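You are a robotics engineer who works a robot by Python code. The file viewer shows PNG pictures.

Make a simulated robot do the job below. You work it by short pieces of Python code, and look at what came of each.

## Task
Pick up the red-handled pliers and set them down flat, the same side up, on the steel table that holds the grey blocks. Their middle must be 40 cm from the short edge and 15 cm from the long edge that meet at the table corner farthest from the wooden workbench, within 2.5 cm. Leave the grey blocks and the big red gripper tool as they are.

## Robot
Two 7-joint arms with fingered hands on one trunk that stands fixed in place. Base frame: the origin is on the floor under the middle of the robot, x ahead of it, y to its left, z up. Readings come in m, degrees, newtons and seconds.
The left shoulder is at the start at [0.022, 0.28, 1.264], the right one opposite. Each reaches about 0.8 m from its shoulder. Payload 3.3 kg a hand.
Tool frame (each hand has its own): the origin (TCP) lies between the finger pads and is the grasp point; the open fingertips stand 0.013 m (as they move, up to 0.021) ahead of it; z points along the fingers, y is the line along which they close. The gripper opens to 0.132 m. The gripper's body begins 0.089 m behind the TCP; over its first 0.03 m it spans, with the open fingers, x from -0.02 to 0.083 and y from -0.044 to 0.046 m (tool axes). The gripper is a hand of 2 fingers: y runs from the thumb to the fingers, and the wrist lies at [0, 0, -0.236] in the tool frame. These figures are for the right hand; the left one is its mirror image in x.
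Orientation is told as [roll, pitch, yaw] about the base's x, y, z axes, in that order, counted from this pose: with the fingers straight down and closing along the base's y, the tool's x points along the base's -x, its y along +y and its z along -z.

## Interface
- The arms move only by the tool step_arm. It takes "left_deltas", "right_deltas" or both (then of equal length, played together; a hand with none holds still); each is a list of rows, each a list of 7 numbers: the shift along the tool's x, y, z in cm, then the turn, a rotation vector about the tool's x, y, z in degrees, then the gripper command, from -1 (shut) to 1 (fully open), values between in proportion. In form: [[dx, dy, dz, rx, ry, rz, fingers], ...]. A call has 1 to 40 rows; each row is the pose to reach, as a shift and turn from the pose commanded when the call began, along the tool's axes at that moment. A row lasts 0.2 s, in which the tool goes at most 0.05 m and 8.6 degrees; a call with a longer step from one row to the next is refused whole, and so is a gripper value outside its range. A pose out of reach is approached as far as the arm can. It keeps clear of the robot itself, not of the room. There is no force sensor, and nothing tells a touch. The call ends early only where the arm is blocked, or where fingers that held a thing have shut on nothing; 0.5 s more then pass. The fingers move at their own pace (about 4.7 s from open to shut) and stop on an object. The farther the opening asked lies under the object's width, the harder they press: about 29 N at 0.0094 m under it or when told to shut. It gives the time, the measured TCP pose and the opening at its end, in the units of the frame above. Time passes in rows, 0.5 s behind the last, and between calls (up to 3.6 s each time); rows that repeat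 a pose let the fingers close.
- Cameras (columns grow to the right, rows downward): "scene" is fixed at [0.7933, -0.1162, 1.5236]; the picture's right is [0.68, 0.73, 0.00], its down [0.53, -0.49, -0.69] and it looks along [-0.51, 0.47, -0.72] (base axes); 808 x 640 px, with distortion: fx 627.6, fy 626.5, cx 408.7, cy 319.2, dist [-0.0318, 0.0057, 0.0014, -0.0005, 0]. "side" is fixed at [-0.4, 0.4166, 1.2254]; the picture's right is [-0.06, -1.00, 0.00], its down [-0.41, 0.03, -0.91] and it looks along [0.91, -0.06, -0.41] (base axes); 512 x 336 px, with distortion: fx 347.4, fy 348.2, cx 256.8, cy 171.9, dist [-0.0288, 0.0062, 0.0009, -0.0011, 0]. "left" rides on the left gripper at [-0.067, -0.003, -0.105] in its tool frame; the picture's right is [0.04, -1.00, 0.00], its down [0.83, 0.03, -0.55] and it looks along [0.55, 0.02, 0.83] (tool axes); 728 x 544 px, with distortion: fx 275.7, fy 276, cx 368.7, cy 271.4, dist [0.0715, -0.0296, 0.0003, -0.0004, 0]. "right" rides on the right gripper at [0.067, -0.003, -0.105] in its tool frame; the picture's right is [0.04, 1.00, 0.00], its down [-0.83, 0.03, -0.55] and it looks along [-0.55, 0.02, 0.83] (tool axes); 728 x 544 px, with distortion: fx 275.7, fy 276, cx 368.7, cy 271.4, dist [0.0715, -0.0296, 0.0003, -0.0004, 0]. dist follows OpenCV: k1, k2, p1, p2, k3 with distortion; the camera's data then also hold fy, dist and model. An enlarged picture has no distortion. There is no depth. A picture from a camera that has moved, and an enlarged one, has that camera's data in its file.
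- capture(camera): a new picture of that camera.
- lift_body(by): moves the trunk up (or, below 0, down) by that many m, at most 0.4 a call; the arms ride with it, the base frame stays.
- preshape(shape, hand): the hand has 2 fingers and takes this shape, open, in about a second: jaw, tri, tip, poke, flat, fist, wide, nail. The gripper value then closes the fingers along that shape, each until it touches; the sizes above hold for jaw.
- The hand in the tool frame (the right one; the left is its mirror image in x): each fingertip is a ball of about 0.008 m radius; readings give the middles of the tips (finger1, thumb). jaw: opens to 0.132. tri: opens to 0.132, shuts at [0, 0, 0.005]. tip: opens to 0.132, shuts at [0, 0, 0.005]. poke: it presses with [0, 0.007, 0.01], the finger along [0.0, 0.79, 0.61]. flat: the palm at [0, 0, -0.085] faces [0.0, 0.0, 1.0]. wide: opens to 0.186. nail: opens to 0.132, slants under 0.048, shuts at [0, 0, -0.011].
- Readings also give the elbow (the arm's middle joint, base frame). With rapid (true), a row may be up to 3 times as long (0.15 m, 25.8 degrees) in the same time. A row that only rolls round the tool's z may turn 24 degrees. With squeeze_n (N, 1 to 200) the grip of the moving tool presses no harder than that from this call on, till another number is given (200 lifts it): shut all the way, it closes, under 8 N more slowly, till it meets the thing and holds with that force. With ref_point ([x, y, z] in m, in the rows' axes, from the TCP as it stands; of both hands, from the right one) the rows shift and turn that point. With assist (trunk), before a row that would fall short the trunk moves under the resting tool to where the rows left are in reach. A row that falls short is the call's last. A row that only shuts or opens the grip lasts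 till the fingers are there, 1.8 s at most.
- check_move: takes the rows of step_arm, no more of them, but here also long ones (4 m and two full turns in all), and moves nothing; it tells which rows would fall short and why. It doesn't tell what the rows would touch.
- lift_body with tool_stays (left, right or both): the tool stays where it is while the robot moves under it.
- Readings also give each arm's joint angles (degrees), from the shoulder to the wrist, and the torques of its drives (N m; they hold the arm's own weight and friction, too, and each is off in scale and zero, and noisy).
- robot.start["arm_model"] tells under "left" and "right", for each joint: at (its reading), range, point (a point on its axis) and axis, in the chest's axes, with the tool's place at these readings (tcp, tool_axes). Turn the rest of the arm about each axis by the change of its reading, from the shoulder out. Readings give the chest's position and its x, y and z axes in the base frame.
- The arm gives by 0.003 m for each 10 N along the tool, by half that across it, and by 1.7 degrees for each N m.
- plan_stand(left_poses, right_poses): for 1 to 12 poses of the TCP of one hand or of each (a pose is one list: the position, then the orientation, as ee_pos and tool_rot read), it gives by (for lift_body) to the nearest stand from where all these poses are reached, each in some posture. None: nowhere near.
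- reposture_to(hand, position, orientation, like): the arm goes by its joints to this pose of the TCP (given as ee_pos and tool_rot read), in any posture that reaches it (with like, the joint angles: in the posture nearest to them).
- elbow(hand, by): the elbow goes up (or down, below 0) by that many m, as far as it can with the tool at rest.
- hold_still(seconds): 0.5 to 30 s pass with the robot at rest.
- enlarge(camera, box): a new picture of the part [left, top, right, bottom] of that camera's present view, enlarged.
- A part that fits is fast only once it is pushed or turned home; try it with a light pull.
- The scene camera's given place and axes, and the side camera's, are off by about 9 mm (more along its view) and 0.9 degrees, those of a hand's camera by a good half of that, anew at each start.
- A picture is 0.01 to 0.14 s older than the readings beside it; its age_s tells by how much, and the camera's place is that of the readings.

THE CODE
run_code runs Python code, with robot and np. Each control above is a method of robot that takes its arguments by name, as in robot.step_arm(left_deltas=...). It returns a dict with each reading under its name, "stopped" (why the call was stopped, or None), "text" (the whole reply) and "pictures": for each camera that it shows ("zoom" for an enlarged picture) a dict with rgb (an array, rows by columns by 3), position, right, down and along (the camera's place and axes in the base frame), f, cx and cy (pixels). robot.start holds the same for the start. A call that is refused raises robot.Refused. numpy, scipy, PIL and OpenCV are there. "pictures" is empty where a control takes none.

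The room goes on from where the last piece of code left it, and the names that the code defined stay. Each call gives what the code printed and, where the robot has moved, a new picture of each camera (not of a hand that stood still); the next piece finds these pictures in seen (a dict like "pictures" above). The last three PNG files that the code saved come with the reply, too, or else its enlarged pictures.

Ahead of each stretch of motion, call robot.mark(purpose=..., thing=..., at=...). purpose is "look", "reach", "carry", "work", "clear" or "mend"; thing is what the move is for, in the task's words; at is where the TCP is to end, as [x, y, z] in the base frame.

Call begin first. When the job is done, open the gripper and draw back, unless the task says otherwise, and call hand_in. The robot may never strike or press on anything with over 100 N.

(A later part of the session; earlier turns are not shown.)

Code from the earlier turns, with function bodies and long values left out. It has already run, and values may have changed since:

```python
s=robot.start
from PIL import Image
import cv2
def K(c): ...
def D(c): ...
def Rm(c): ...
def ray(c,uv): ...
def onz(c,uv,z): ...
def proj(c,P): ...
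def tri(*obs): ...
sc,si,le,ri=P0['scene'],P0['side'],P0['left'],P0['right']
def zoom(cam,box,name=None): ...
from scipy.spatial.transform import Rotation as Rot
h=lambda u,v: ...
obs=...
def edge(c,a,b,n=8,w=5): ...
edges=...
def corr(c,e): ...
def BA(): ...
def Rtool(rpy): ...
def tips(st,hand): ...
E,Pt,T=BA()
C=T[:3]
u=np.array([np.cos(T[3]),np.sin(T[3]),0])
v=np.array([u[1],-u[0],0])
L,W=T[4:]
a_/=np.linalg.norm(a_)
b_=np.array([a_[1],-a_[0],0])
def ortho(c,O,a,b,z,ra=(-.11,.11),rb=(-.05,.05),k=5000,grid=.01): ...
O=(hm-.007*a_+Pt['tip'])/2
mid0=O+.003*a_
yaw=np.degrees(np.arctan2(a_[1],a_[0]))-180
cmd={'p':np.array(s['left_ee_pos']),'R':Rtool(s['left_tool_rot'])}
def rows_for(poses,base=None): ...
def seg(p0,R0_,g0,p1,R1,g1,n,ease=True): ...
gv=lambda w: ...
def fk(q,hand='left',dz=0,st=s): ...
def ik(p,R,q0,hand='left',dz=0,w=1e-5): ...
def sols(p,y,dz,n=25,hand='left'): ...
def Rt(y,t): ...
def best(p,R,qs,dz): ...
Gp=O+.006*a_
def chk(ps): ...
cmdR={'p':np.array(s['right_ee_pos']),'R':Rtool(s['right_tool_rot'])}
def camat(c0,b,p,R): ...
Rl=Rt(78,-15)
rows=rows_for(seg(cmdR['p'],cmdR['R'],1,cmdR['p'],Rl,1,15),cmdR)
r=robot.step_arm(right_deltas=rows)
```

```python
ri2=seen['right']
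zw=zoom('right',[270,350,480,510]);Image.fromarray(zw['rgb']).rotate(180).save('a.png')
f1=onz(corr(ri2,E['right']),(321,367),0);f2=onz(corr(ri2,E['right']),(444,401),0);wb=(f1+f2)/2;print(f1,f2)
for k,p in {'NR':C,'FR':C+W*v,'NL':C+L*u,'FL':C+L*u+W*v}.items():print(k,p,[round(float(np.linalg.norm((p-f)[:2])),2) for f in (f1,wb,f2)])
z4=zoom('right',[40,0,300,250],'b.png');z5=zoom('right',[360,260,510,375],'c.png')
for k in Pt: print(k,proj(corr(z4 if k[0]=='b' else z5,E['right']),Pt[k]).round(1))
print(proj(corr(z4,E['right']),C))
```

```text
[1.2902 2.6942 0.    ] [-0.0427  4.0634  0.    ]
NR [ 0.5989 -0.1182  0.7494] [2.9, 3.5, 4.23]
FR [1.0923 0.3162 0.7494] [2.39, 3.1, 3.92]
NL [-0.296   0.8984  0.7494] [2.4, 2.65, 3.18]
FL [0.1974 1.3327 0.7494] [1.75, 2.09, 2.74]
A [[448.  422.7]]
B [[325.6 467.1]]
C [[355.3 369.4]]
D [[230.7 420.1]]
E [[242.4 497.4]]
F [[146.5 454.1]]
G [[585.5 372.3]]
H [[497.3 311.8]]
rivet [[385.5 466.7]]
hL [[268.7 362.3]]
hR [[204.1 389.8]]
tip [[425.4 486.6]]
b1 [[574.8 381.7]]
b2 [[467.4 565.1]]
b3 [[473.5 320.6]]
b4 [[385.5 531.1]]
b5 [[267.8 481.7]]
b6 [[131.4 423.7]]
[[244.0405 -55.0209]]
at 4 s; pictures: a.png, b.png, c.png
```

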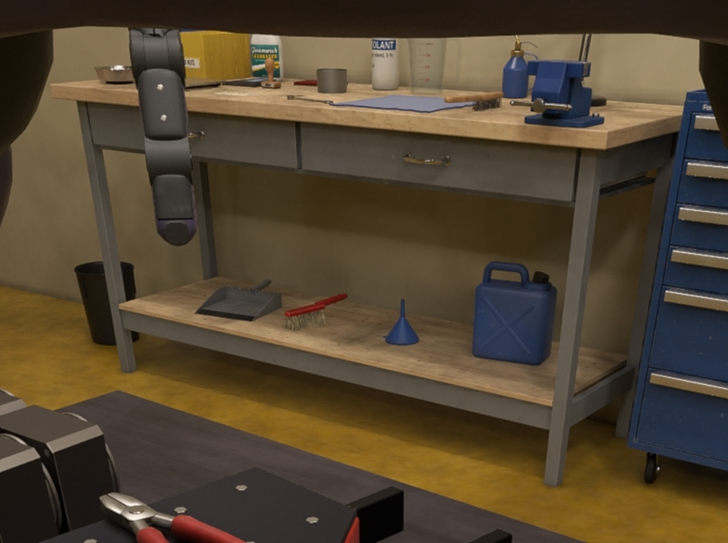

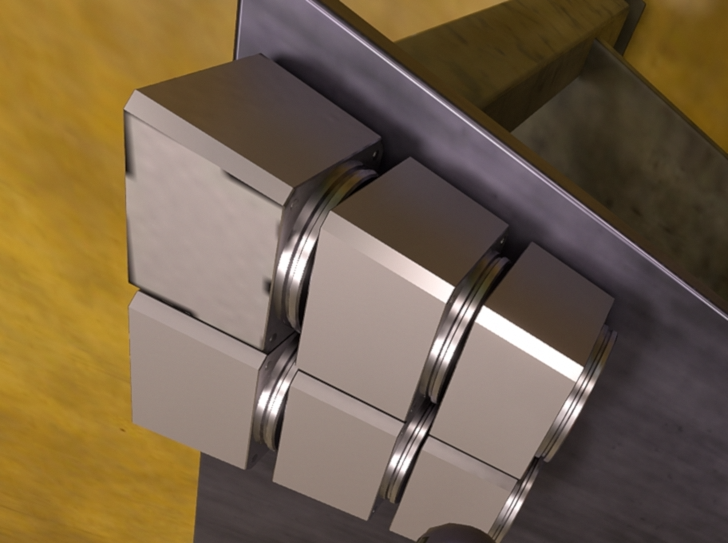

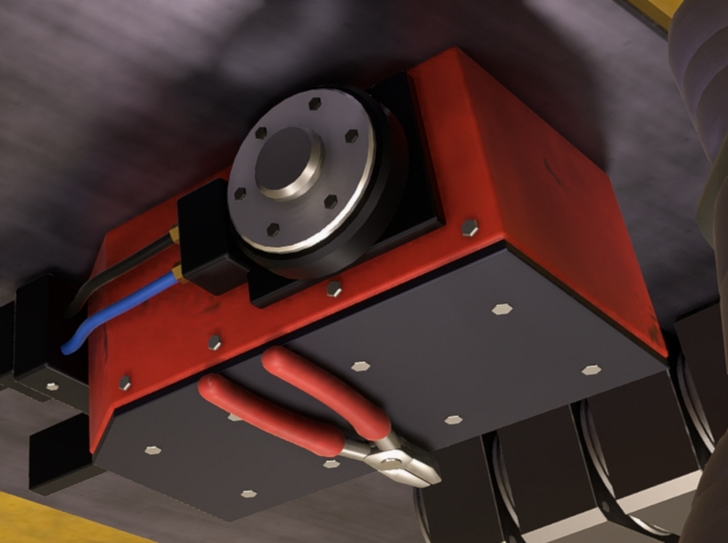

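```python
for k,uv in {'A':(453,420),'C':(361,366),'E':(249,493),'F':(153,450),'G':(591,370),'H':(502,309),'rivet':(392,463)}.items():obs[k].append(('right',z5,uv))
for k,uv in {'b1':(577,380),'b3':(476,320),'b4':(390,529),'b5':(273,481),'b6':(133,422)}.items():obs[k].append(('right',z4,uv))
edges+= [('rend','right',ri2,edge(ri2,(84.5,212),(80.5,270),4,3)),('far','right',ri2,edge(ri2,(88,278),(158,300),3,3)+edge(ri2,(232,323),(325,351),3,3))]
E,Pt,T=BA()
def table():
    global C,u,v,L,W,tgt
    C=T[:3];u=np.array([np.cos(T[3]),np.sin(T[3]),0]);v=np.array([u[1],-u[0],0]);L,W=T[4:];tgt=C+.4*u+.15*v;print('target',tgt)
table()
def pl():
    global a_,b_,O,Gp,mid0,yaw
    hm=(Pt['hL']+Pt['hR'])/2;a_=Pt['tip']-hm;a_[2]=0;a_/=np.linalg.norm(a_);b_=np.array([a_[1],-a_[0],0]);O=(hm-.007*a_+Pt['tip'])/2;Gp=O+.006*a_;mid0=O+.003*a_;yaw=np.degrees(np.arctan2(a_[1],a_[0]));print(Gp,yaw)
pl()
for t in (15,20,25):
  for y in (126,140,160):
    Rg=Rt(yaw,t);Rp=Rt(y,t);g=lambda z:[Gp[0],Gp[1],z];tt=lambda z:[tgt[0],tgt[1],z]
    ps=seg(cmd['p'],cmd['R'],1,g(1.13),Rg,0,18,False)+[(g(1.09),Rg,0),(g(1.13),Rg,0)]+seg(g(1.13),Rg,0,tt(1.08),Rp,0,9,False)+seg(tt(1.08),Rp,0,tt(.86),Rp,0,11,False)
    print(t,y,len(ps),chk(ps))
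```

```text
rms 0.4934350447897431 max 2.2617906147872593
scene [ 0.0078 -0.0006 -0.0039] [0.2321 0.0899 0.1118]
side [-0.     -0.0018 -0.    ] [-0.2104 -0.1487 -0.0251]
left [0.0005 0.0024 0.0113] [ 0.1394  0.0475 -0.0694]
right [-0.0025 -0.0023 -0.008 ] [ 0.2719 -0.2971  0.0781]
table [ 0.6015 -0.1222  0.7481] 131.4090307057213 [1.3598 0.6577] sd [0.0014 0.0012 0.0018 0.0023 0.0053 0.0027]
A [0.2251 0.5957 0.8706] [0.0011 0.0009 0.0009]
B [0.2899 0.6422 0.8705] [0.0011 0.0011 0.0009]
C [0.2748 0.5269 0.8706] [0.0009 0.0008 0.0009]
D [0.3397 0.5738 0.8705] [0.001  0.0009 0.0009]
E [0.3387 0.6775 0.8704] [0.0012 0.0012 0.0009]
F [0.3885 0.6087 0.8705] [0.0011 0.0011 0.0009]
G [0.1604 0.549  0.8706] [0.001  0.0009 0.0009]
H [0.21   0.48   0.8708] [0.0009 0.0008 0.0009]
rivet [0.2594 0.6166 0.8835] [0.0011 0.001  0.0009]
hL [0.3176 0.5015 0.8764] [0.0011 0.001  0.0019]
hR [0.3508 0.5252 0.8764] [0.0011 0.0011 0.002 ]
tip [0.2364 0.6485 0.883 ] [0.0013 0.0013 0.0014]
b1 [0.4867 0.0746 0.8582] [0.0005 0.0005 0.0011]
b2 [0.639  0.2111 0.8582] [0.0008 0.0008 0.0011]
b3 [0.5261 0.0313 0.8583] [0.0007 0.0005 0.0011]
b4 [0.6785 0.1671 0.8582] [0.0009 0.0008 0.0011]
b5 [0.7277 0.1119 0.8585] [0.001  0.0009 0.0011]
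b6 [0.7778 0.0563 0.8582] [0.0014 0.001  0.0011]
target [0.4495 0.277  0.7481]
[0.2838 0.583  0.8797] 125.89548278597071
15 126 40 left hand would fall short: row 38, 39, 40 (row 38: joint 1, 2 at its end (1 is at the shoulder); short by 0.017 m and 0.0 degrees; another posture of the arm reaches the last pose; with assist the robot looks for a place from whi
15 140 40 left hand would fall short: row 38, 39, 40 (row 38: joint 1, 2 at its end (1 is at the shoulder); short by 0.016 m and 0.0 degrees; another posture of the arm reaches the last pose; with assist the robot looks for a place from whi
15 160 40 left hand would fall short: row 37, 38, 39, 40 (row 37: joint 1, 2 at its end (1 is at the shoulder); short by 0.007 m and 0.0 degrees; another posture of the arm reaches the last pose; with assist the robot looks for a place from
20 126 40 left hand would fall short: row 39, 40 (row 39: joint 1, 2 at its end (1 is at the shoulder); short by 0.021 m and 0.0 degrees; another posture of the arm reaches the last pose; with assist the robot looks for a place from which t
20 140 40 left hand would fall short: row 39, 40 (row 39: joint 1, 2 at its end (1 is at the shoulder); short by 0.02 m and 0.0 degrees; another posture of the arm reaches the last pose; with assist the robot looks for a place from which th
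20 160 40 left hand would fall short: row 38, 39, 40 (row 38: joint 1, 2 at its end (1 is at the shoulder); short by 0.01 m and 0.0 degrees; another posture of the arm reaches the last pose; with assist the robot looks for a place from whic
25 126 40 left hand would fall short: row 39, 40 (row 39: joint 1, 2 at its end (1 is at the shoulder); short by 0.014 m and 0.0 degrees; another posture of the arm reaches the last pose; with assist the robot looks for a place from which t
25 140 40 left hand would fall short: row 39, 40 (row 39: joint 1, 2 at its end (1 is at the shoulder); short by 0.011 m and 0.0 degrees; another posture of the arm reaches the last pose; with assist the robot looks for a place from which t
25 160 40 left hand would fall short: row 39, 40 (row 39: joint 1, 2 at its end (1 is at the shoulder); short by 0.021 m and 0.0 degrees; another posture of the arm reaches the last pose; with assist the robot looks for a place from which t
at 4 s; pictures: scene, side
```

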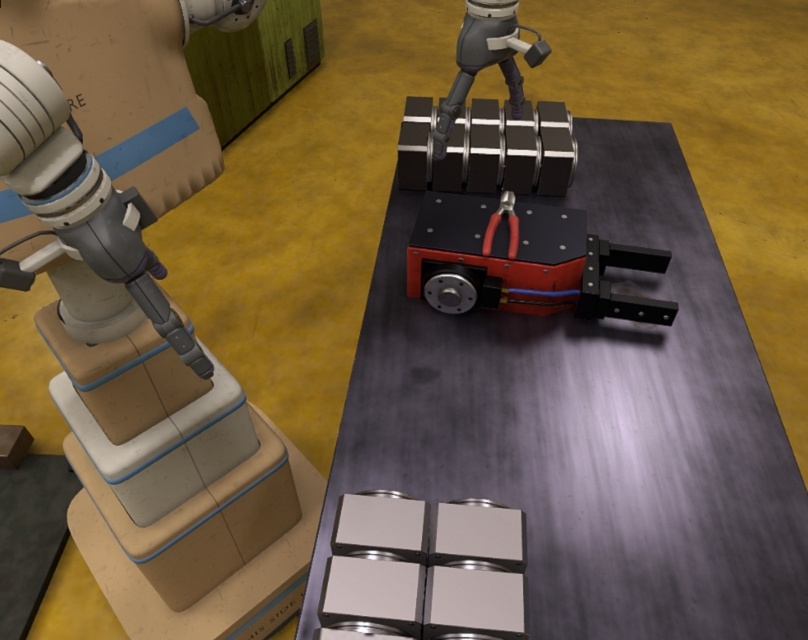

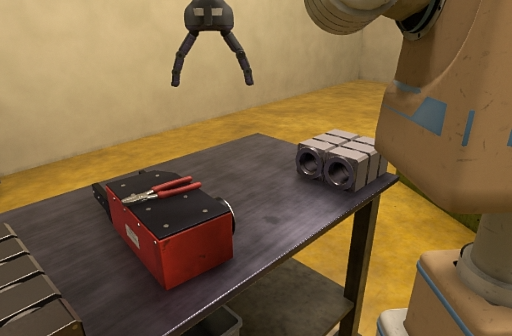

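```python
def prof(n,k=3):
    w=np.minimum(np.minimum(np.arange(1,n+1),np.arange(n,0,-1)),k).astype(float);return np.cumsum(w)/w.sum()
def line(p1,R1,g0,g1,n,k=3):
    rv=Rot.from_matrix(cmd['R'].T@R1).as_rotvec()
    return [(cmd['p']+f*(np.array(p1)-cmd['p']),cmd['R']@Rot.from_rotvec(f*rv).as_matrix(),g0+f*(g1-g0)) for f in prof(n,k)]
def go(ps,**kw):
    r=robot.step_arm(left_deltas=rows_for(ps),**kw);cmd['p']=np.array(ps[-1][0]);cmd['R']=ps[-1][1];return r
def show(r): print(r['stopped'],{k:r[k] for k in r if k.startswith('left') or k in('t','right_ee_pos','chest position')})
Rg=Rt(yaw,20);g1=gv(.074)
ps=line([Gp[0],Gp[1],1.13],Rg,1,g1,18);c_=chk(ps);print(c_)
if c_.startswith('every'):
    robot.mark(purpose='reach',thing='red-handled pliers',at=[float(Gp[0]),float(Gp[1]),.891])
    r=go(ps);show(r)
    if r['stopped'] is None and np.linalg.norm(np.array(r['left_ee_pos'])-cmd['p'])<.01:
        r=robot.lift_body(by=-.19);print(r['text'])
st2=r
```

```text
every row is in reach
None {'t': 8.1, 'left_ee_pos': [0.2856, 0.5822, 1.1302], 'left_tool_rot': [0.0, 20.0, 126.0], 'left_width': 0.074, 'left_shape': 'jaw', 'left_fingertips': [[-0.0002, 0.0448, 0.0063], [-0.0004, -0.0452, 0.0047]], 'left_joint angles': [4.4, 122.8, -16.0, 82.5, -69.7, 51.2, -56.1], 'left_joint torques': [4.49, 13.03, 4.29, -2.96, 0.38, 0.38, -0.09], 'left_elbow': [0.0404, 0.5295, 1.4163], 'right_ee_pos': [0.3449, 0.0083, 1.0981], "left joints allow a turn about the tool's z of": [170.0, -230.0], 'chest position': [0.0056, 0.0038, 1.2626]}
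t: 10.9
left_ee_pos: [0.2843, 0.5828, 0.9402]
left_tool_rot: [0.0, 20.0, 126.0]
left_width: 0.0741
left_shape: jaw
left_fingertips: [[-0.0002, 0.0448, 0.0063], [-0.0004, -0.0452, 0.0047]]
left_joint angles: [11.0, 128.0, -26.2, 87.3, -58.3, 55.3, -50.8]
left_joint torques: [3.84, 11.8, 4.09, -3.27, 0.45, 0.2, 0.0]
left_elbow: [0.0384, 0.5158, 1.2447]
right_ee_pos: [0.3452, 0.0063, 0.9089]
right_tool_rot: [0.3, -15.2, 77.9]
right_width: 0.1319
right_shape: jaw
right_fingertips: [[0.0004, 0.074, 0.0052], [-0.0004, -0.0749, 0.0041]]
right_joint angles: [116.8, 5.1, -86.1, 101.5, -76.0, 17.6, 24.3]
right_joint torques: [10.47, 2.38, 5.0, -3.79, 0.38, -0.24, -0.22]
right_elbow: [0.3048, -0.279, 1.1847]
trunk travel left (down, up): [-0.355, 0.406]
chest position: [0.0175, 0.0028, 1.0738]
chest axes: [[0.997, -0.0002, -0.0769], [0.0, 1.0, -0.0024], [0.0769, 0.0024, 0.997]]
at 11 s; pictures: scene, right, left, side
```

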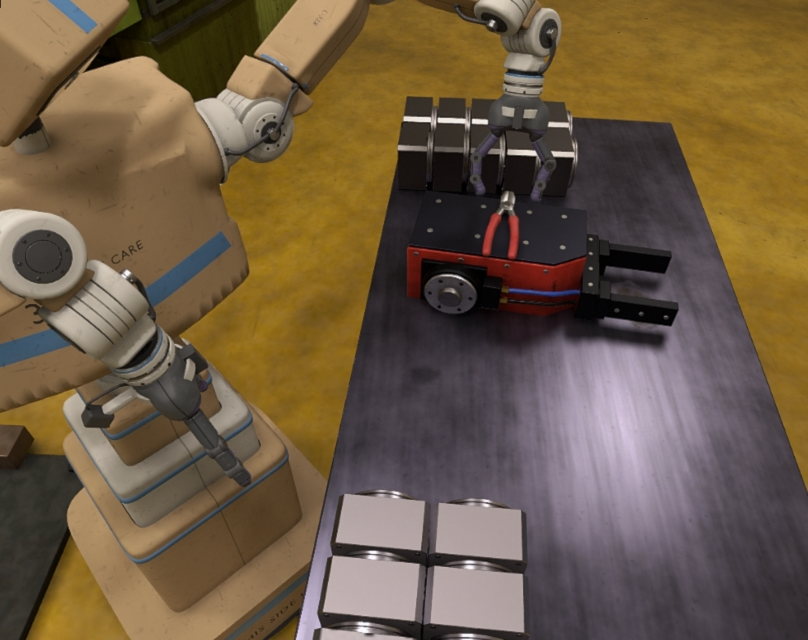

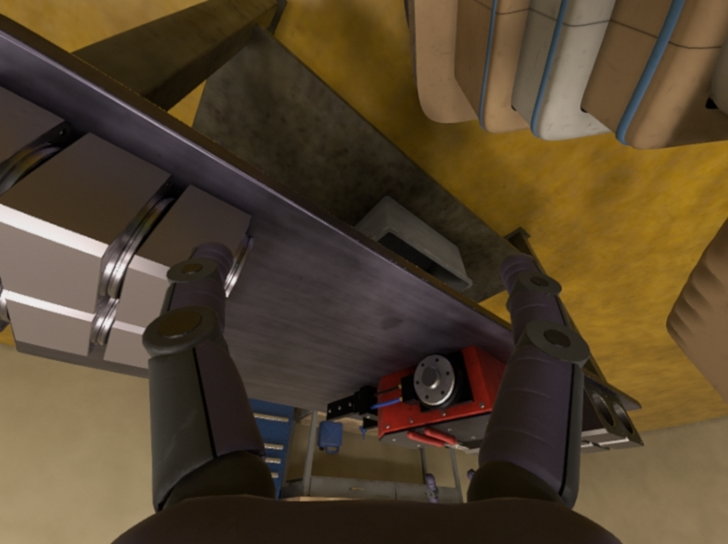

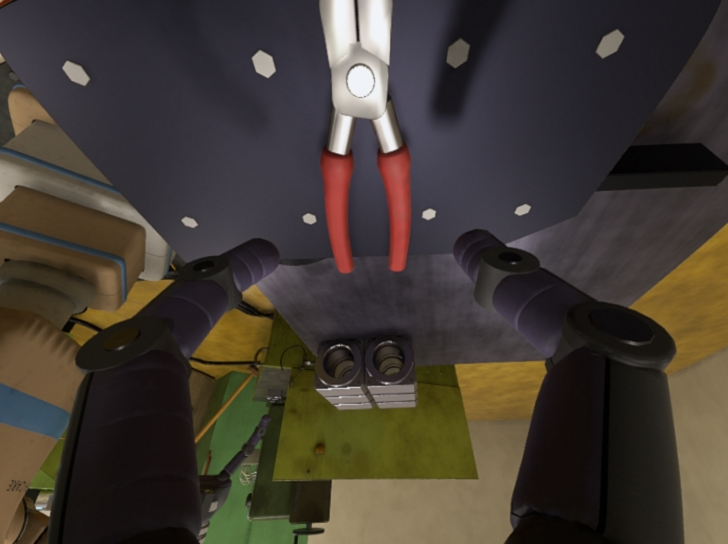

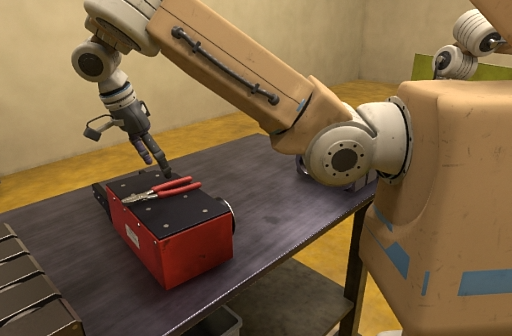

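```python
le2=seen['left'];sc2=seen['scene'];si2=seen['side'];ri3=seen['right']
def blob(c,uv,r=20):
    g=c['rgb'].astype(float).mean(2);x,y=map(int,uv);y0=max(0,y-r);p=g[y0:y+r+1,x-r:x+r+1]
    m=(p>(g[y,x]+np.median(p))/2).astype(np.uint8);n,lab=cv2.connectedComponents(m);yy,xx=np.nonzero(lab==lab[y-y0,r]);return (xx.mean()+x-r,yy.mean()+y0)
for k,uv in {'G':(76,73),'A':(264,64),'B':(458,53),'E':(610,43),'H':(189,222),'C':(309,219),'D':(429,214),'F':(523,210)}.items():
    q=blob(le2,uv);print(k,np.round(q,1),proj(corr(le2,E['left']),Pt[k]).round(1));obs[k].append(('left',le2,q))
obs['rivet'].append(('left',le2,(360.5,80)))
E,Pt,T=BA();table();pl()
zf4=zoom('scene',[450,140,580,270],'a.png');zf5=zoom('side',[110,135,215,210],'b.png')
for P in tips(st2,'left'):print(P,proj(corr(zf4,E['scene']),P),proj(corr(zf5,E['side']),P),proj(corr(le2,E['left']),P))
```

```text
G [75.4 72.8] [[72.4 72.2]]
A [263.4  63.7] [[261.1  63.8]]
B [457.4  53.1] [[454.   54.8]]
E [609.6  43.5] [[604.7  45.2]]
H [189.2 221.9] [[186.8 221.6]]
C [309.  218.4] [[307.3 217.8]]
D [428.6 213.8] [[426.4 213.2]]
F [522.3 209.5] [[519.3 209. ]]
rms 0.5105915281606247 max 2.375740114278301
scene [ 0.0056 -0.0006 -0.0045] [ 0.2629 -0.0804  0.105 ]
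side [-0.0012 -0.0021 -0.0009] [-0.1811 -0.2079 -0.069 ]
left [0.0011 0.0019 0.0119] [ 0.0711  0.3118 -0.0965]
right [-0.0022 -0.0027 -0.0079] [ 0.2895 -0.2164  0.0069]
table [ 0.6021 -0.1229  0.7467] 131.29916836297932 [1.3654 0.6594] sd [0.0013 0.0011 0.0015 0.0018 0.0046 0.0025]
A [0.2259 0.5967 0.8702] [0.0004 0.0004 0.0006]
B [0.2908 0.6433 0.8699] [0.0004 0.0004 0.0007]
C [0.2756 0.5277 0.8702] [0.0003 0.0003 0.0006]
D [0.3406 0.5744 0.8702] [0.0003 0.0003 0.0007]
E [0.3397 0.6785 0.8699] [0.0005 0.0004 0.0007]
F [0.3896 0.6094 0.8701] [0.0004 0.0004 0.0006]
G [0.1612 0.5499 0.8701] [0.0004 0.0004 0.0006]
H [0.2107 0.481  0.8702] [0.0003 0.0003 0.0006]
rivet [0.2602 0.6178 0.8828] [0.0004 0.0004 0.0007]
hL [0.3183 0.5021 0.8759] [0.0007 0.0007 0.0018]
hR [0.3515 0.5258 0.8759] [0.0007 0.0008 0.0019]
tip [0.2373 0.6496 0.8825] [0.0008 0.0009 0.0012]
b1 [0.4868 0.0744 0.8577] [0.0005 0.0004 0.0009]
b2 [0.6396 0.2108 0.8576] [0.0007 0.0005 0.0009]
b3 [0.5262 0.031  0.8577] [0.0007 0.0004 0.0009]
b4 [0.679  0.1666 0.8577] [0.0008 0.0006 0.0009]
b5 [0.7282 0.1114 0.858 ] [0.0009 0.0006 0.0009]
b6 [0.7782 0.0556 0.8577] [0.0013 0.0006 0.0009]
target [0.4508 0.2766 0.7467]
[0.2847 0.5838 0.8792] 125.73728786117749
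[0.2492 0.5549 0.9342] [[231.872  251.7703]] [[279.1612 176.5418]] [[259.7064 256.5415]]
[0.3216 0.6084 0.9356] [[504.4913 278.3118]] [[193.9575 116.1964]] [[474.1346 249.9052]]
at 11 s; pictures: a.png, b.png
```

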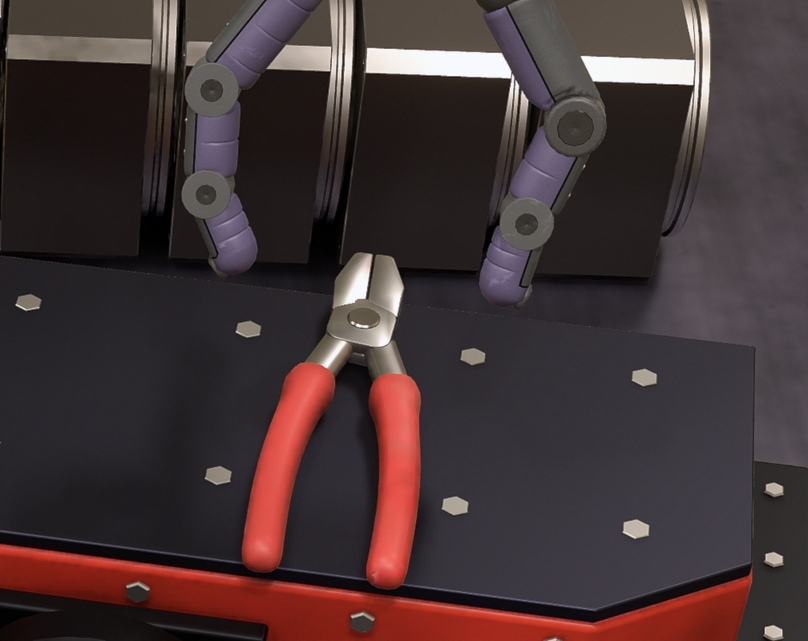

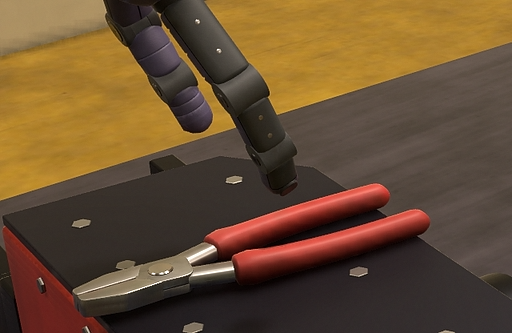

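```python
cmd['p']=(cmd['p']+[0,0,-.19]+np.array(st2['left_ee_pos']))/2
pg=np.array([Gp[0],Gp[1],.8782])-.0055*Rg[:,2];print(pg)
print(chk([(pg,Rg,0),(pg+[0,0,.04],Rg,0),([.38,.40,.92],Rg,0),([tgt[0],tgt[1],.82],Rg,0),([tgt[0],tgt[1],.75],Rg,0)]))
g2=gv(.064)
r=go(line(pg,Rg,g1,g2,6));show(r);st3=r
zf6=zoom('scene',[455,170,565,270],'a.png');zf7=zoom('side',[115,155,210,218],'b.png');zf8=zoom('left',[250,160,480,330],'c.png')
print(tips(r,'left'))
```

```text
[0.2836 0.5853 0.8834]
every row is in reach
None {'t': 12.4, 'left_ee_pos': [0.2833, 0.585, 0.8853], 'left_tool_rot': [0.1, 20.0, 126.1], 'left_width': 0.0643, 'left_shape': 'jaw', 'left_fingertips': [[0.0002, 0.0406, 0.0053], [0.0008, -0.041, 0.0051]], 'left_joint angles': [13.0, 121.0, -30.0, 90.0, -55.5, 47.0, -49.9], 'left_joint torques': [3.36, 12.44, 3.74, -2.57, 0.27, 0.12, -0.1], 'left_elbow': [0.0403, 0.54, 1.2116], 'right_ee_pos': [0.3452, 0.006, 0.9084], "left joints allow a turn about the tool's z of": [190.0, -230.0], 'chest position': [0.0175, 0.0026, 1.0738]}
[array([0.2517, 0.5595, 0.8805]), array([0.3179, 0.6071, 0.8807])]
at 12 s; pictures: scene, left, side, a.png, b.png, c.png
```

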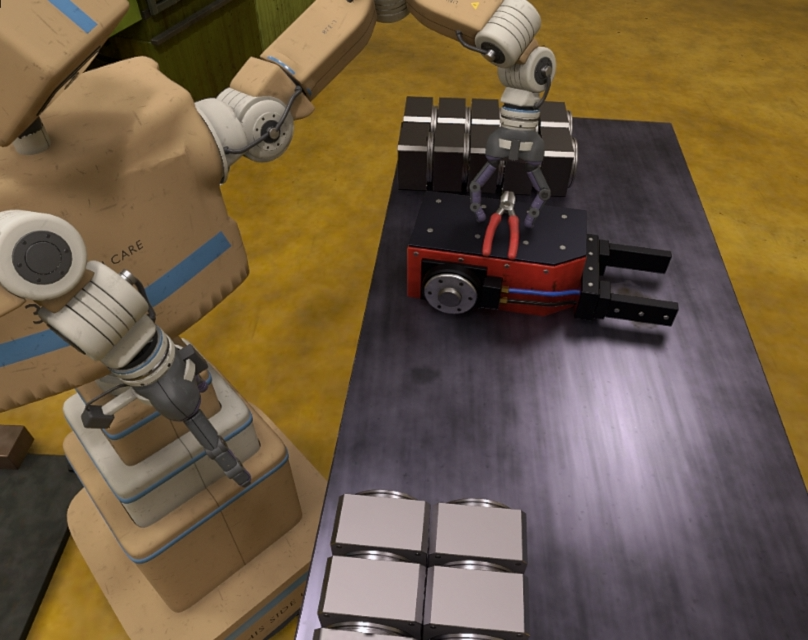

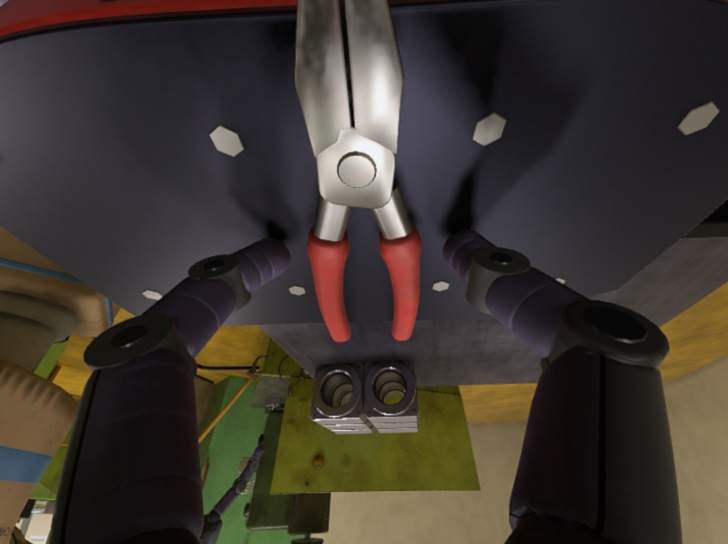

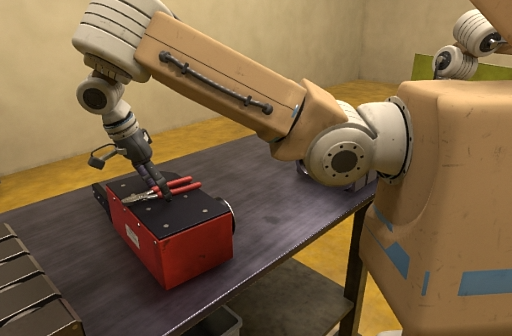

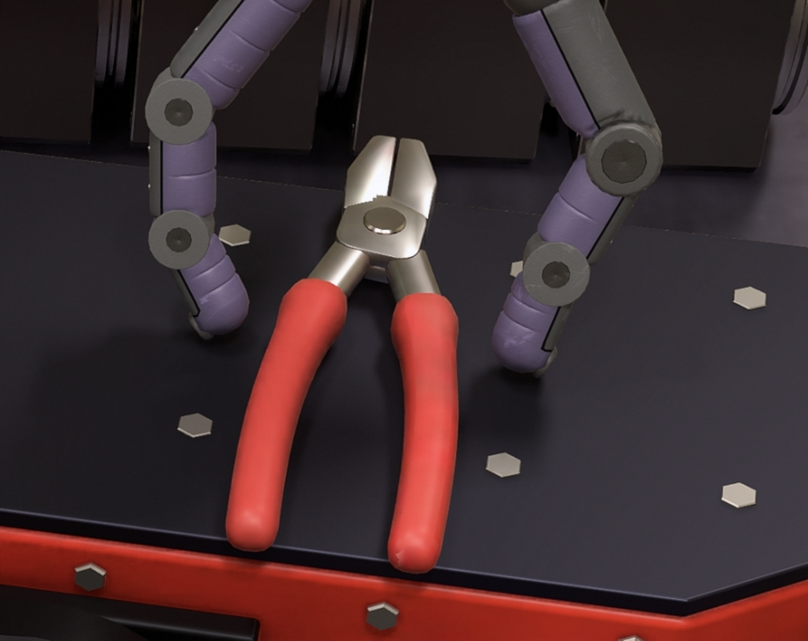

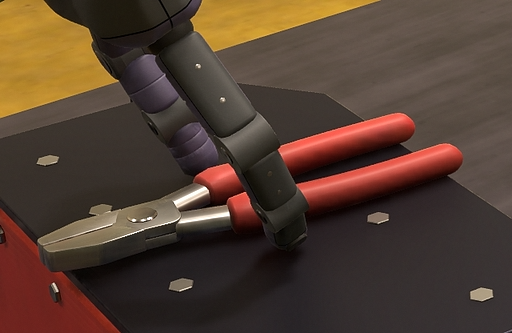

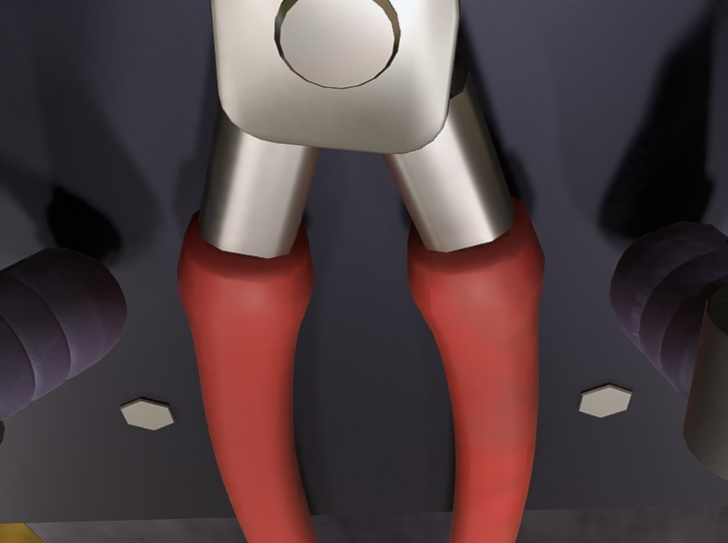

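```python
print(zf8['position'],seen['left']['position'],le2['position'])
r=robot.step_arm(left_deltas=[[0,0,0,0,0,0,-1]],squeeze_n=25);show(r);st4=r
print(tips(r,'left'))
zg1=zoom('scene',[455,170,565,270],'a.png');zg2=zoom('side',[115,155,210,218],'b.png')
```

```text
[0.2298 0.6675 0.9595] [0.2298 0.6675 0.9595] [0.2298 0.6649 1.0158]
None {'t': 14.3, 'left_ee_pos': [0.2837, 0.5855, 0.8851], 'left_tool_rot': [0.2, 19.9, 126.0], 'left_width': 0.0422, 'left_shape': 'jaw', 'left_fingertips': [[-0.0002, 0.0293, 0.0048], [0.0008, -0.0274, 0.0037]], 'left_joint angles': [13.2, 121.0, -30.0, 90.1, -55.4, 46.8, -49.9], 'left_joint torques': [3.58, 11.84, 3.38, -2.01, 0.11, 0.26, -0.05], 'left_elbow': [0.0366, 0.5376, 1.2135], 'right_ee_pos': [0.3448, 0.0066, 0.9074], "left joints allow a turn about the tool's z of": [190.0, -230.0], 'chest position': [0.0176, 0.0026, 1.0737]}
[array([0.2608, 0.5671, 0.8806]), array([0.3071, 0.5999, 0.8818])]
at 14 s; pictures: scene, left, side, a.png, b.png
```

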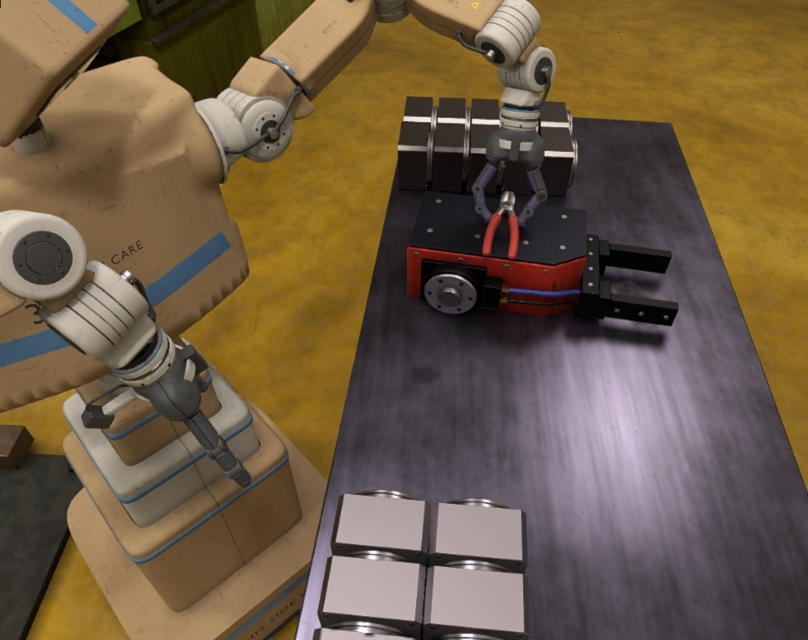

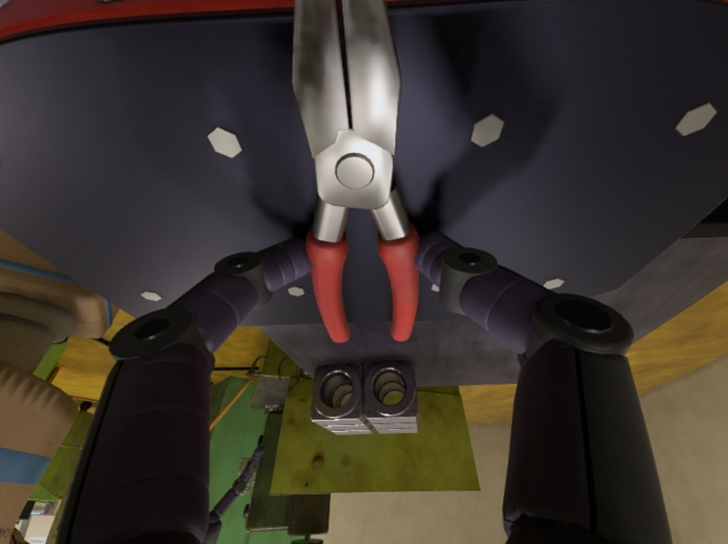

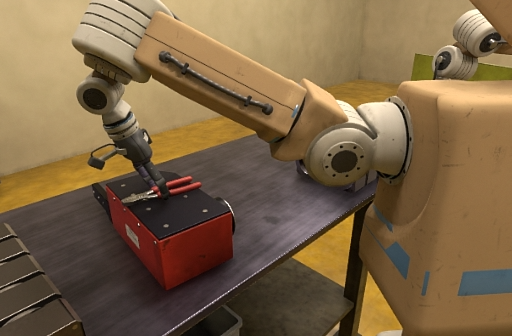

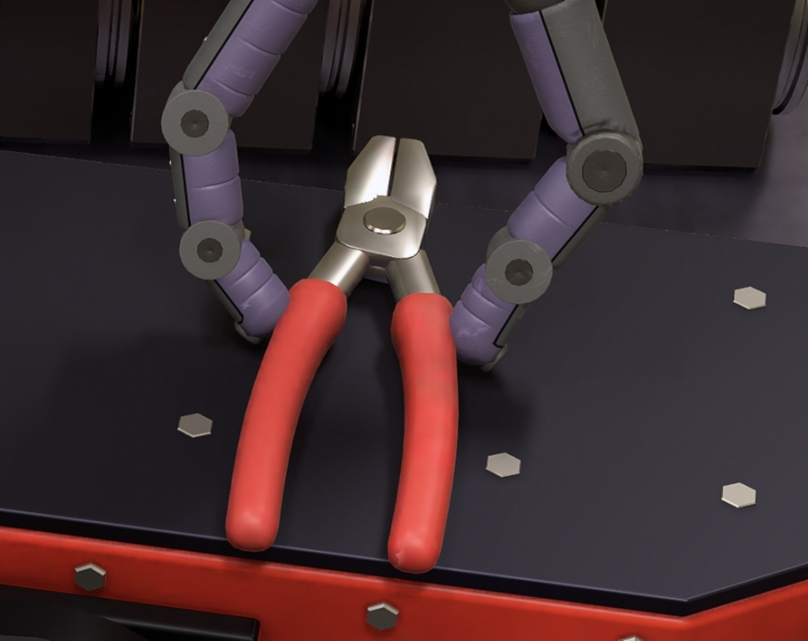

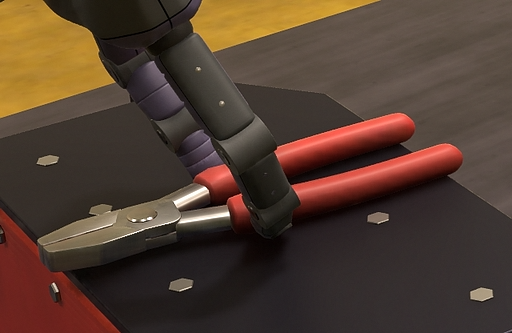

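```python
le4=seen['left']
robot.mark(purpose='carry',thing='red-handled pliers',at=[float(tgt[0]+.005*a_[0]),float(tgt[1]+.005*a_[1]),.763])
r=go(line(cmd['p']+[0,0,.042],Rg,-1,-1,7));show(r);st5=r
zg3=zoom('scene',[455,150,565,270],'a.png');zg4=zoom('side',[110,140,215,210],'b.png')
```

```text
None {'t': 16.8, 'left_ee_pos': [0.2829, 0.5832, 0.9259], 'left_tool_rot': [0.2, 19.9, 126.0], 'left_width': 0.0415, 'left_shape': 'jaw', 'left_fingertips': [[-0.0002, 0.0293, 0.0048], [0.0008, -0.0274, 0.0037]], 'left_joint angles': [11.9, 126.4, -27.2, 88.4, -57.6, 53.0, -50.3], 'left_joint torques': [4.84, 13.18, 4.26, -3.15, 0.46, 0.44, -0.03], 'left_elbow': [0.0392, 0.5225, 1.2368], 'right_ee_pos': [0.3448, 0.0066, 0.9074], "left joints allow a turn about the tool's z of": [170.0, -230.0], 'chest position': [0.0177, 0.0029, 1.0737]}
at 17 s; pictures: scene, left, side, a.png, b.png
```

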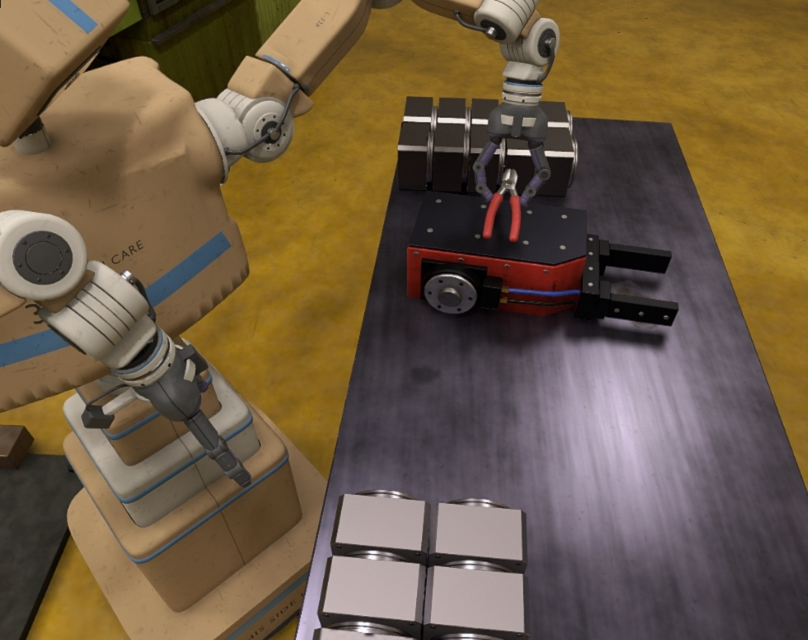

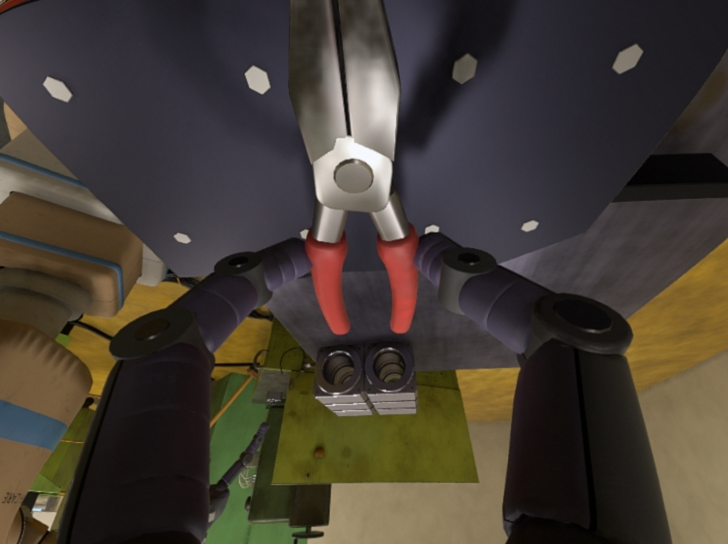

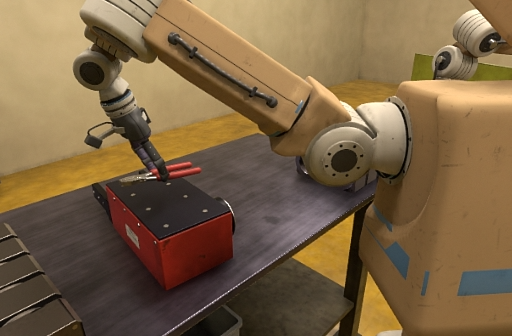

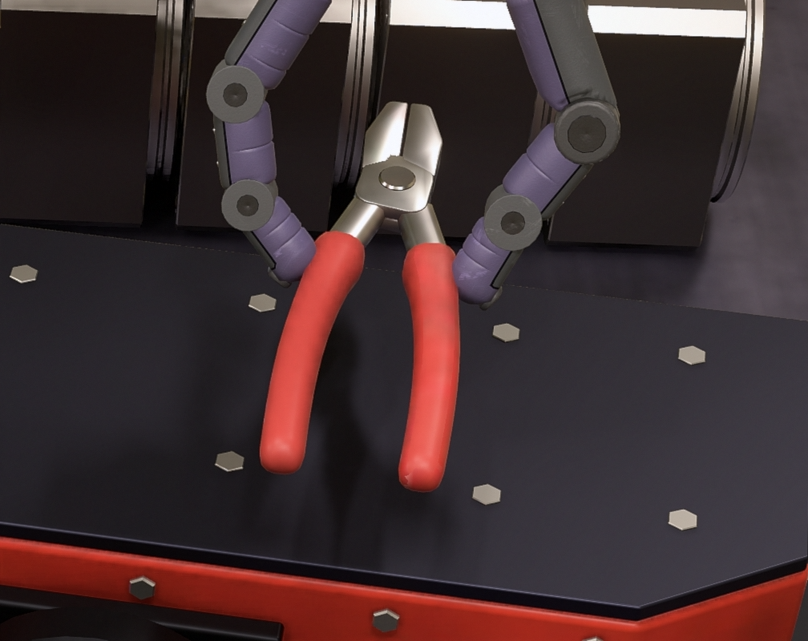

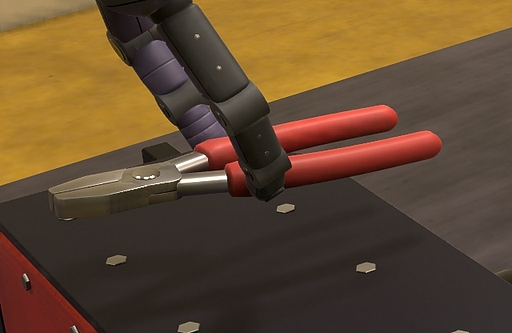

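```python
cs,ci=corr(zg3,E['scene']),corr(zg4,E['side'])
rv_=tri((cs,(397,177)),(ci,(145,173)))[0];hl=tri((cs,(283,452)),(ci,(428,144)))[0];hr=tri((cs,(422,469)),(ci,(384,118)))[0]
d=rv_-(hl+hr)/2;d0=Pt['rivet']-(Pt['hL']+Pt['hR'])/2
pit=lambda d:np.degrees(np.arcsin(d[2]/np.linalg.norm(d)))
print(rv_,hl,hr,pit(d),pit(d0))
dp=float(np.clip(pit(d)-pit(d0),0,5))
Rp=Rt(yaw,20+dp);print('tip dir after',(Rp@Rg.T@a_))
off=np.array(st4['left_ee_pos'])-mid0;off[2]=0
pp=tgt+off;pp[2]=.787;print(off,pp)
p0=cmd['p'].copy();dirn=pp-p0;dirn[2]=0;Lh=np.linalg.norm(dirn);dirn/=Lh;rad=.10
pts=[p0+dirn*x for x in np.linspace(0,Lh-rad,30)]+[p0+dirn*(Lh-rad+rad*np.sin(t))-np.array([0,0,rad*(1-np.cos(t))]) for t in np.linspace(0,np.pi/2,30)[1:]]+[pp]
pts=np.array(pts);sl=np.r_[0,np.cumsum(np.linalg.norm(np.diff(pts,axis=0),axis=1))]
ps=[(np.array([np.interp(f*sl[-1],sl,pts[:,i]) for i in range(3)]),Rt(yaw,20+f*dp),-1) for f in prof(18,4)]
c_=chk(ps+[(pp-[0,0,.03],Rp,-1)]);print(c_)
if c_.startswith('every'):
    r=go(ps);show(r);st6=r
    q=proj(corr(sc,E['scene']),pp)[0];zh1=zoom('scene',[int(q[0]-90),int(q[1]-70),int(q[0]+90),int(q[1]+80)],'a.png')
    q=proj(corr(si,E['side']),pp)[0];zh2=zoom('side',[int(q[0]-48),int(q[1]-30),int(q[0]+48),int(q[1]+33)],'b.png')
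```

```text
[0.26   0.615  0.9275] [0.3175 0.5    0.9127] [0.3504 0.5241 0.9127] 6.6464176560497545 3.058772463547824
tip dir after [-0.5807  0.8117 -0.0626]
[-0.0027  0.0041  0.    ] [0.4481 0.2807 0.787 ]
every row is in reach
None {'t': 20.9, 'left_ee_pos': [0.4467, 0.2773, 0.7899], 'left_tool_rot': [0.2, 23.3, 126.0], 'left_width': 0.0418, 'left_shape': 'jaw', 'left_fingertips': [[-0.0002, 0.0293, 0.0048], [0.0008, -0.0274, 0.0037]], 'left_joint angles': [-49.7, 136.6, 31.2, 109.7, -28.1, 11.3, 8.8], 'left_joint torques': [12.36, 2.79, 4.69, -1.63, 0.9, -0.07, -0.01], 'left_elbow': [0.2289, 0.4701, 1.1851], 'right_ee_pos': [0.3449, 0.0066, 0.9074], "left joints allow a turn about the tool's z of": [180.0, -170.0], 'chest position': [0.0199, 0.0016, 1.0739]}
at 21 s; pictures: scene, left, side, a.png, b.png
```

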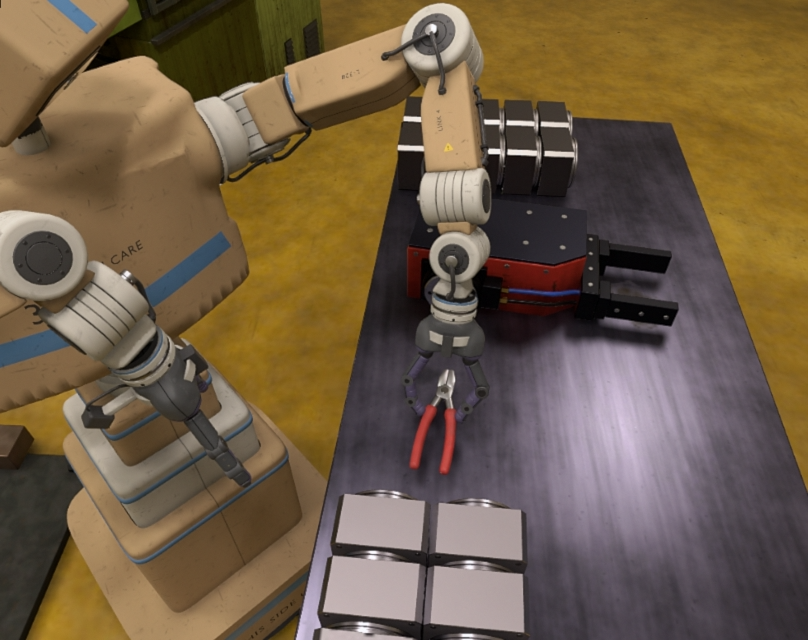

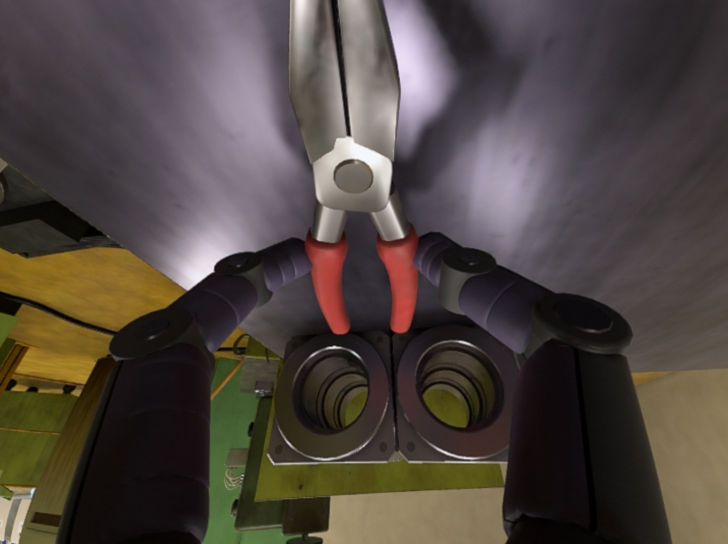

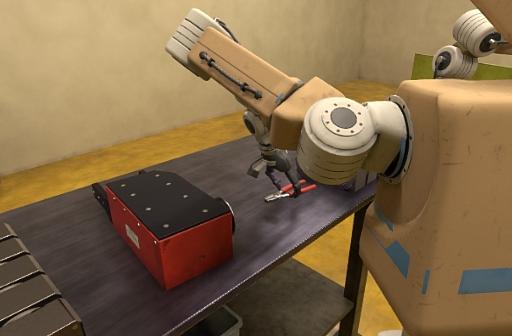

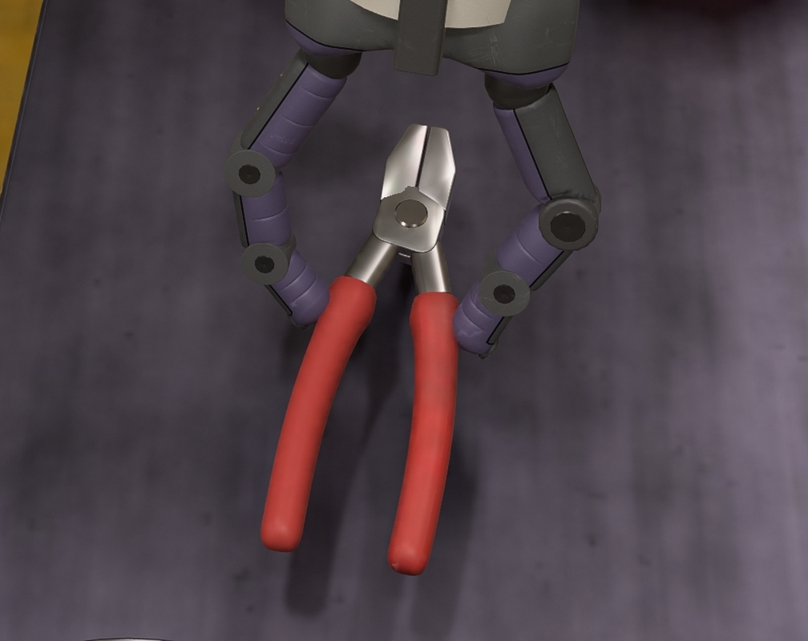

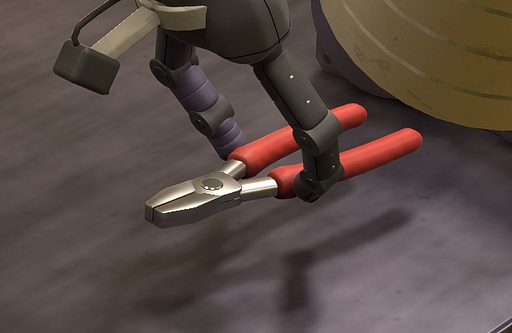

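```python
le6=seen['left']
edges+=[('near','left',le6,edge(le6,(128,250),(178,284),4,4)+edge(le6,(10,165),(95,228),4,3)),('far','left',le6,edge(le6,(640,372.5),(720,369),4,3))]
E,Pt,T=BA();table()
cs,ci=corr(zh1,E['scene']),corr(zh2,E['side'])
rv_=tri((cs,(410,213)),(ci,(212,182)),(corr(le6,E['left']),(353,177)));print(rv_);rv_=rv_[0]
hl=tri((cs,(281,532)),(ci,(411,139)))[0];hr=tri((cs,(408,556)),(ci,(356,114)))[0]
d=rv_-(hl+hr)/2;print(hl,hr,pit(d),np.linalg.norm(d))
d[2]=0;d/=np.linalg.norm(d);mid=rv_-.0445*d
print('rivet->mid at start',np.linalg.norm((Pt['rivet']-mid0)[:2]))
print(mid,(mid-C)@u,(mid-C)@v,'drop by rivet',rv_[2]-C[2]-.0133,'by handles',(hl[2]+hr[2])/2-C[2]-.0064)
```

```text
rms 1.6009578781439697 max 19.466873916289465
scene [ 0.0076 -0.0007 -0.0045] [0.2567 0.0621 0.0709]
side [-0.0004 -0.0019 -0.0015] [-0.1617 -0.1539 -0.0224]
left [-0.0004  0.0006  0.0113] [ 0.4076  0.0605 -0.2147]
right [-0.0022 -0.0028 -0.0077] [ 0.2743 -0.2642  0.0431]
table [ 0.6007 -0.1237  0.7464] 131.33513985083766 [1.3636 0.6602] sd [0.001  0.0009 0.0008 0.0016 0.0032 0.0016]
A [0.2251 0.5966 0.8698] [0.0004 0.0004 0.0006]
B [0.2901 0.6433 0.8694] [0.0004 0.0004 0.0007]
C [0.2749 0.5276 0.8699] [0.0003 0.0003 0.0006]
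D [0.34   0.5742 0.87  ] [0.0003 0.0003 0.0007]
E [0.3389 0.6786 0.8694] [0.0005 0.0004 0.0007]
F [0.3889 0.6094 0.8698] [0.0004 0.0005 0.0007]
G [0.1607 0.5499 0.8697] [0.0004 0.0004 0.0006]
H [0.2101 0.4808 0.8699] [0.0004 0.0003 0.0006]
rivet [0.2593 0.6178 0.8823] [0.0004 0.0004 0.0007]
hL [0.3177 0.5021 0.8756] [0.0008 0.0007 0.0018]
hR [0.351  0.5258 0.8756] [0.0007 0.0008 0.0019]
tip [0.2366 0.6496 0.8821] [0.0008 0.0008 0.0012]
b1 [0.4866 0.0746 0.8575] [0.0005 0.0004 0.0008]
b2 [0.6393 0.2111 0.8574] [0.0007 0.0005 0.0008]
b3 [0.5261 0.0312 0.8575] [0.0007 0.0004 0.0008]
b4 [0.6788 0.167  0.8574] [0.0008 0.0005 0.0008]
b5 [0.728  0.1118 0.8577] [0.0009 0.0005 0.0009]
b6 [0.778  0.0561 0.8574] [0.0013 0.0006 0.0009]
target [0.4491 0.2758 0.7464]
(array([0.4226, 0.3083, 0.7876]), [0.0004, 0.0008, 0.0009])
[0.4803 0.1925 0.7805] [0.5135 0.2162 0.7802] 3.260026165581938 0.12803179481919266
rivet->mid at start 0.04540062263163953
[0.4484 0.2721 0.7876] 0.39772864145035963 0.14707810807841187 drop by rivet 0.027970482674772514 by handles 0.027589635241704175
at 21 s; pictures: none, as the robot has not moved
```

```python
pf=cmd['p']+.002*u+.003*v+[0,0,-.028]
r=go(line(pf,Rp,-1,-1,6));show(r);st7=r
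q=proj(corr(sc,E['scene']),pf)[0];bs=[int(q[0]-90),int(q[1]-70),int(q[0]+90),int(q[1]+80)];zh3=zoom('scene',bs,'a.png')
q=proj(corr(si,E['side']),pf)[0];bi=[int(q[0]-48),int(q[1]-30),int(q[0]+48),int(q[1]+33)];zh4=zoom('side',bi,'b.png');print(pf)
```

```text
None {'t': 22.4, 'left_ee_pos': [0.4487, 0.2824, 0.7643], 'left_tool_rot': [0.2, 23.7, 125.9], 'left_width': 0.0419, 'left_shape': 'jaw', 'left_fingertips': [[-0.0002, 0.0293, 0.0048], [0.0008, -0.0274, 0.0037]], 'left_joint angles': [-54.1, 136.5, 30.5, 107.8, -25.3, 9.3, 6.5], 'left_joint torques': [8.64, 2.79, 3.05, -1.68, 0.51, -0.16, -0.1], 'left_elbow': [0.2386, 0.4717, 1.1681], 'right_ee_pos': [0.3447, 0.0065, 0.9074], "left joints allow a turn about the tool's z of": [180.0, -170.0], 'chest position': [0.0183, 0.0007, 1.0737]}
[0.449  0.2842 0.759 ]
at 22 s; pictures: scene, left, side, a.png, b.png
```

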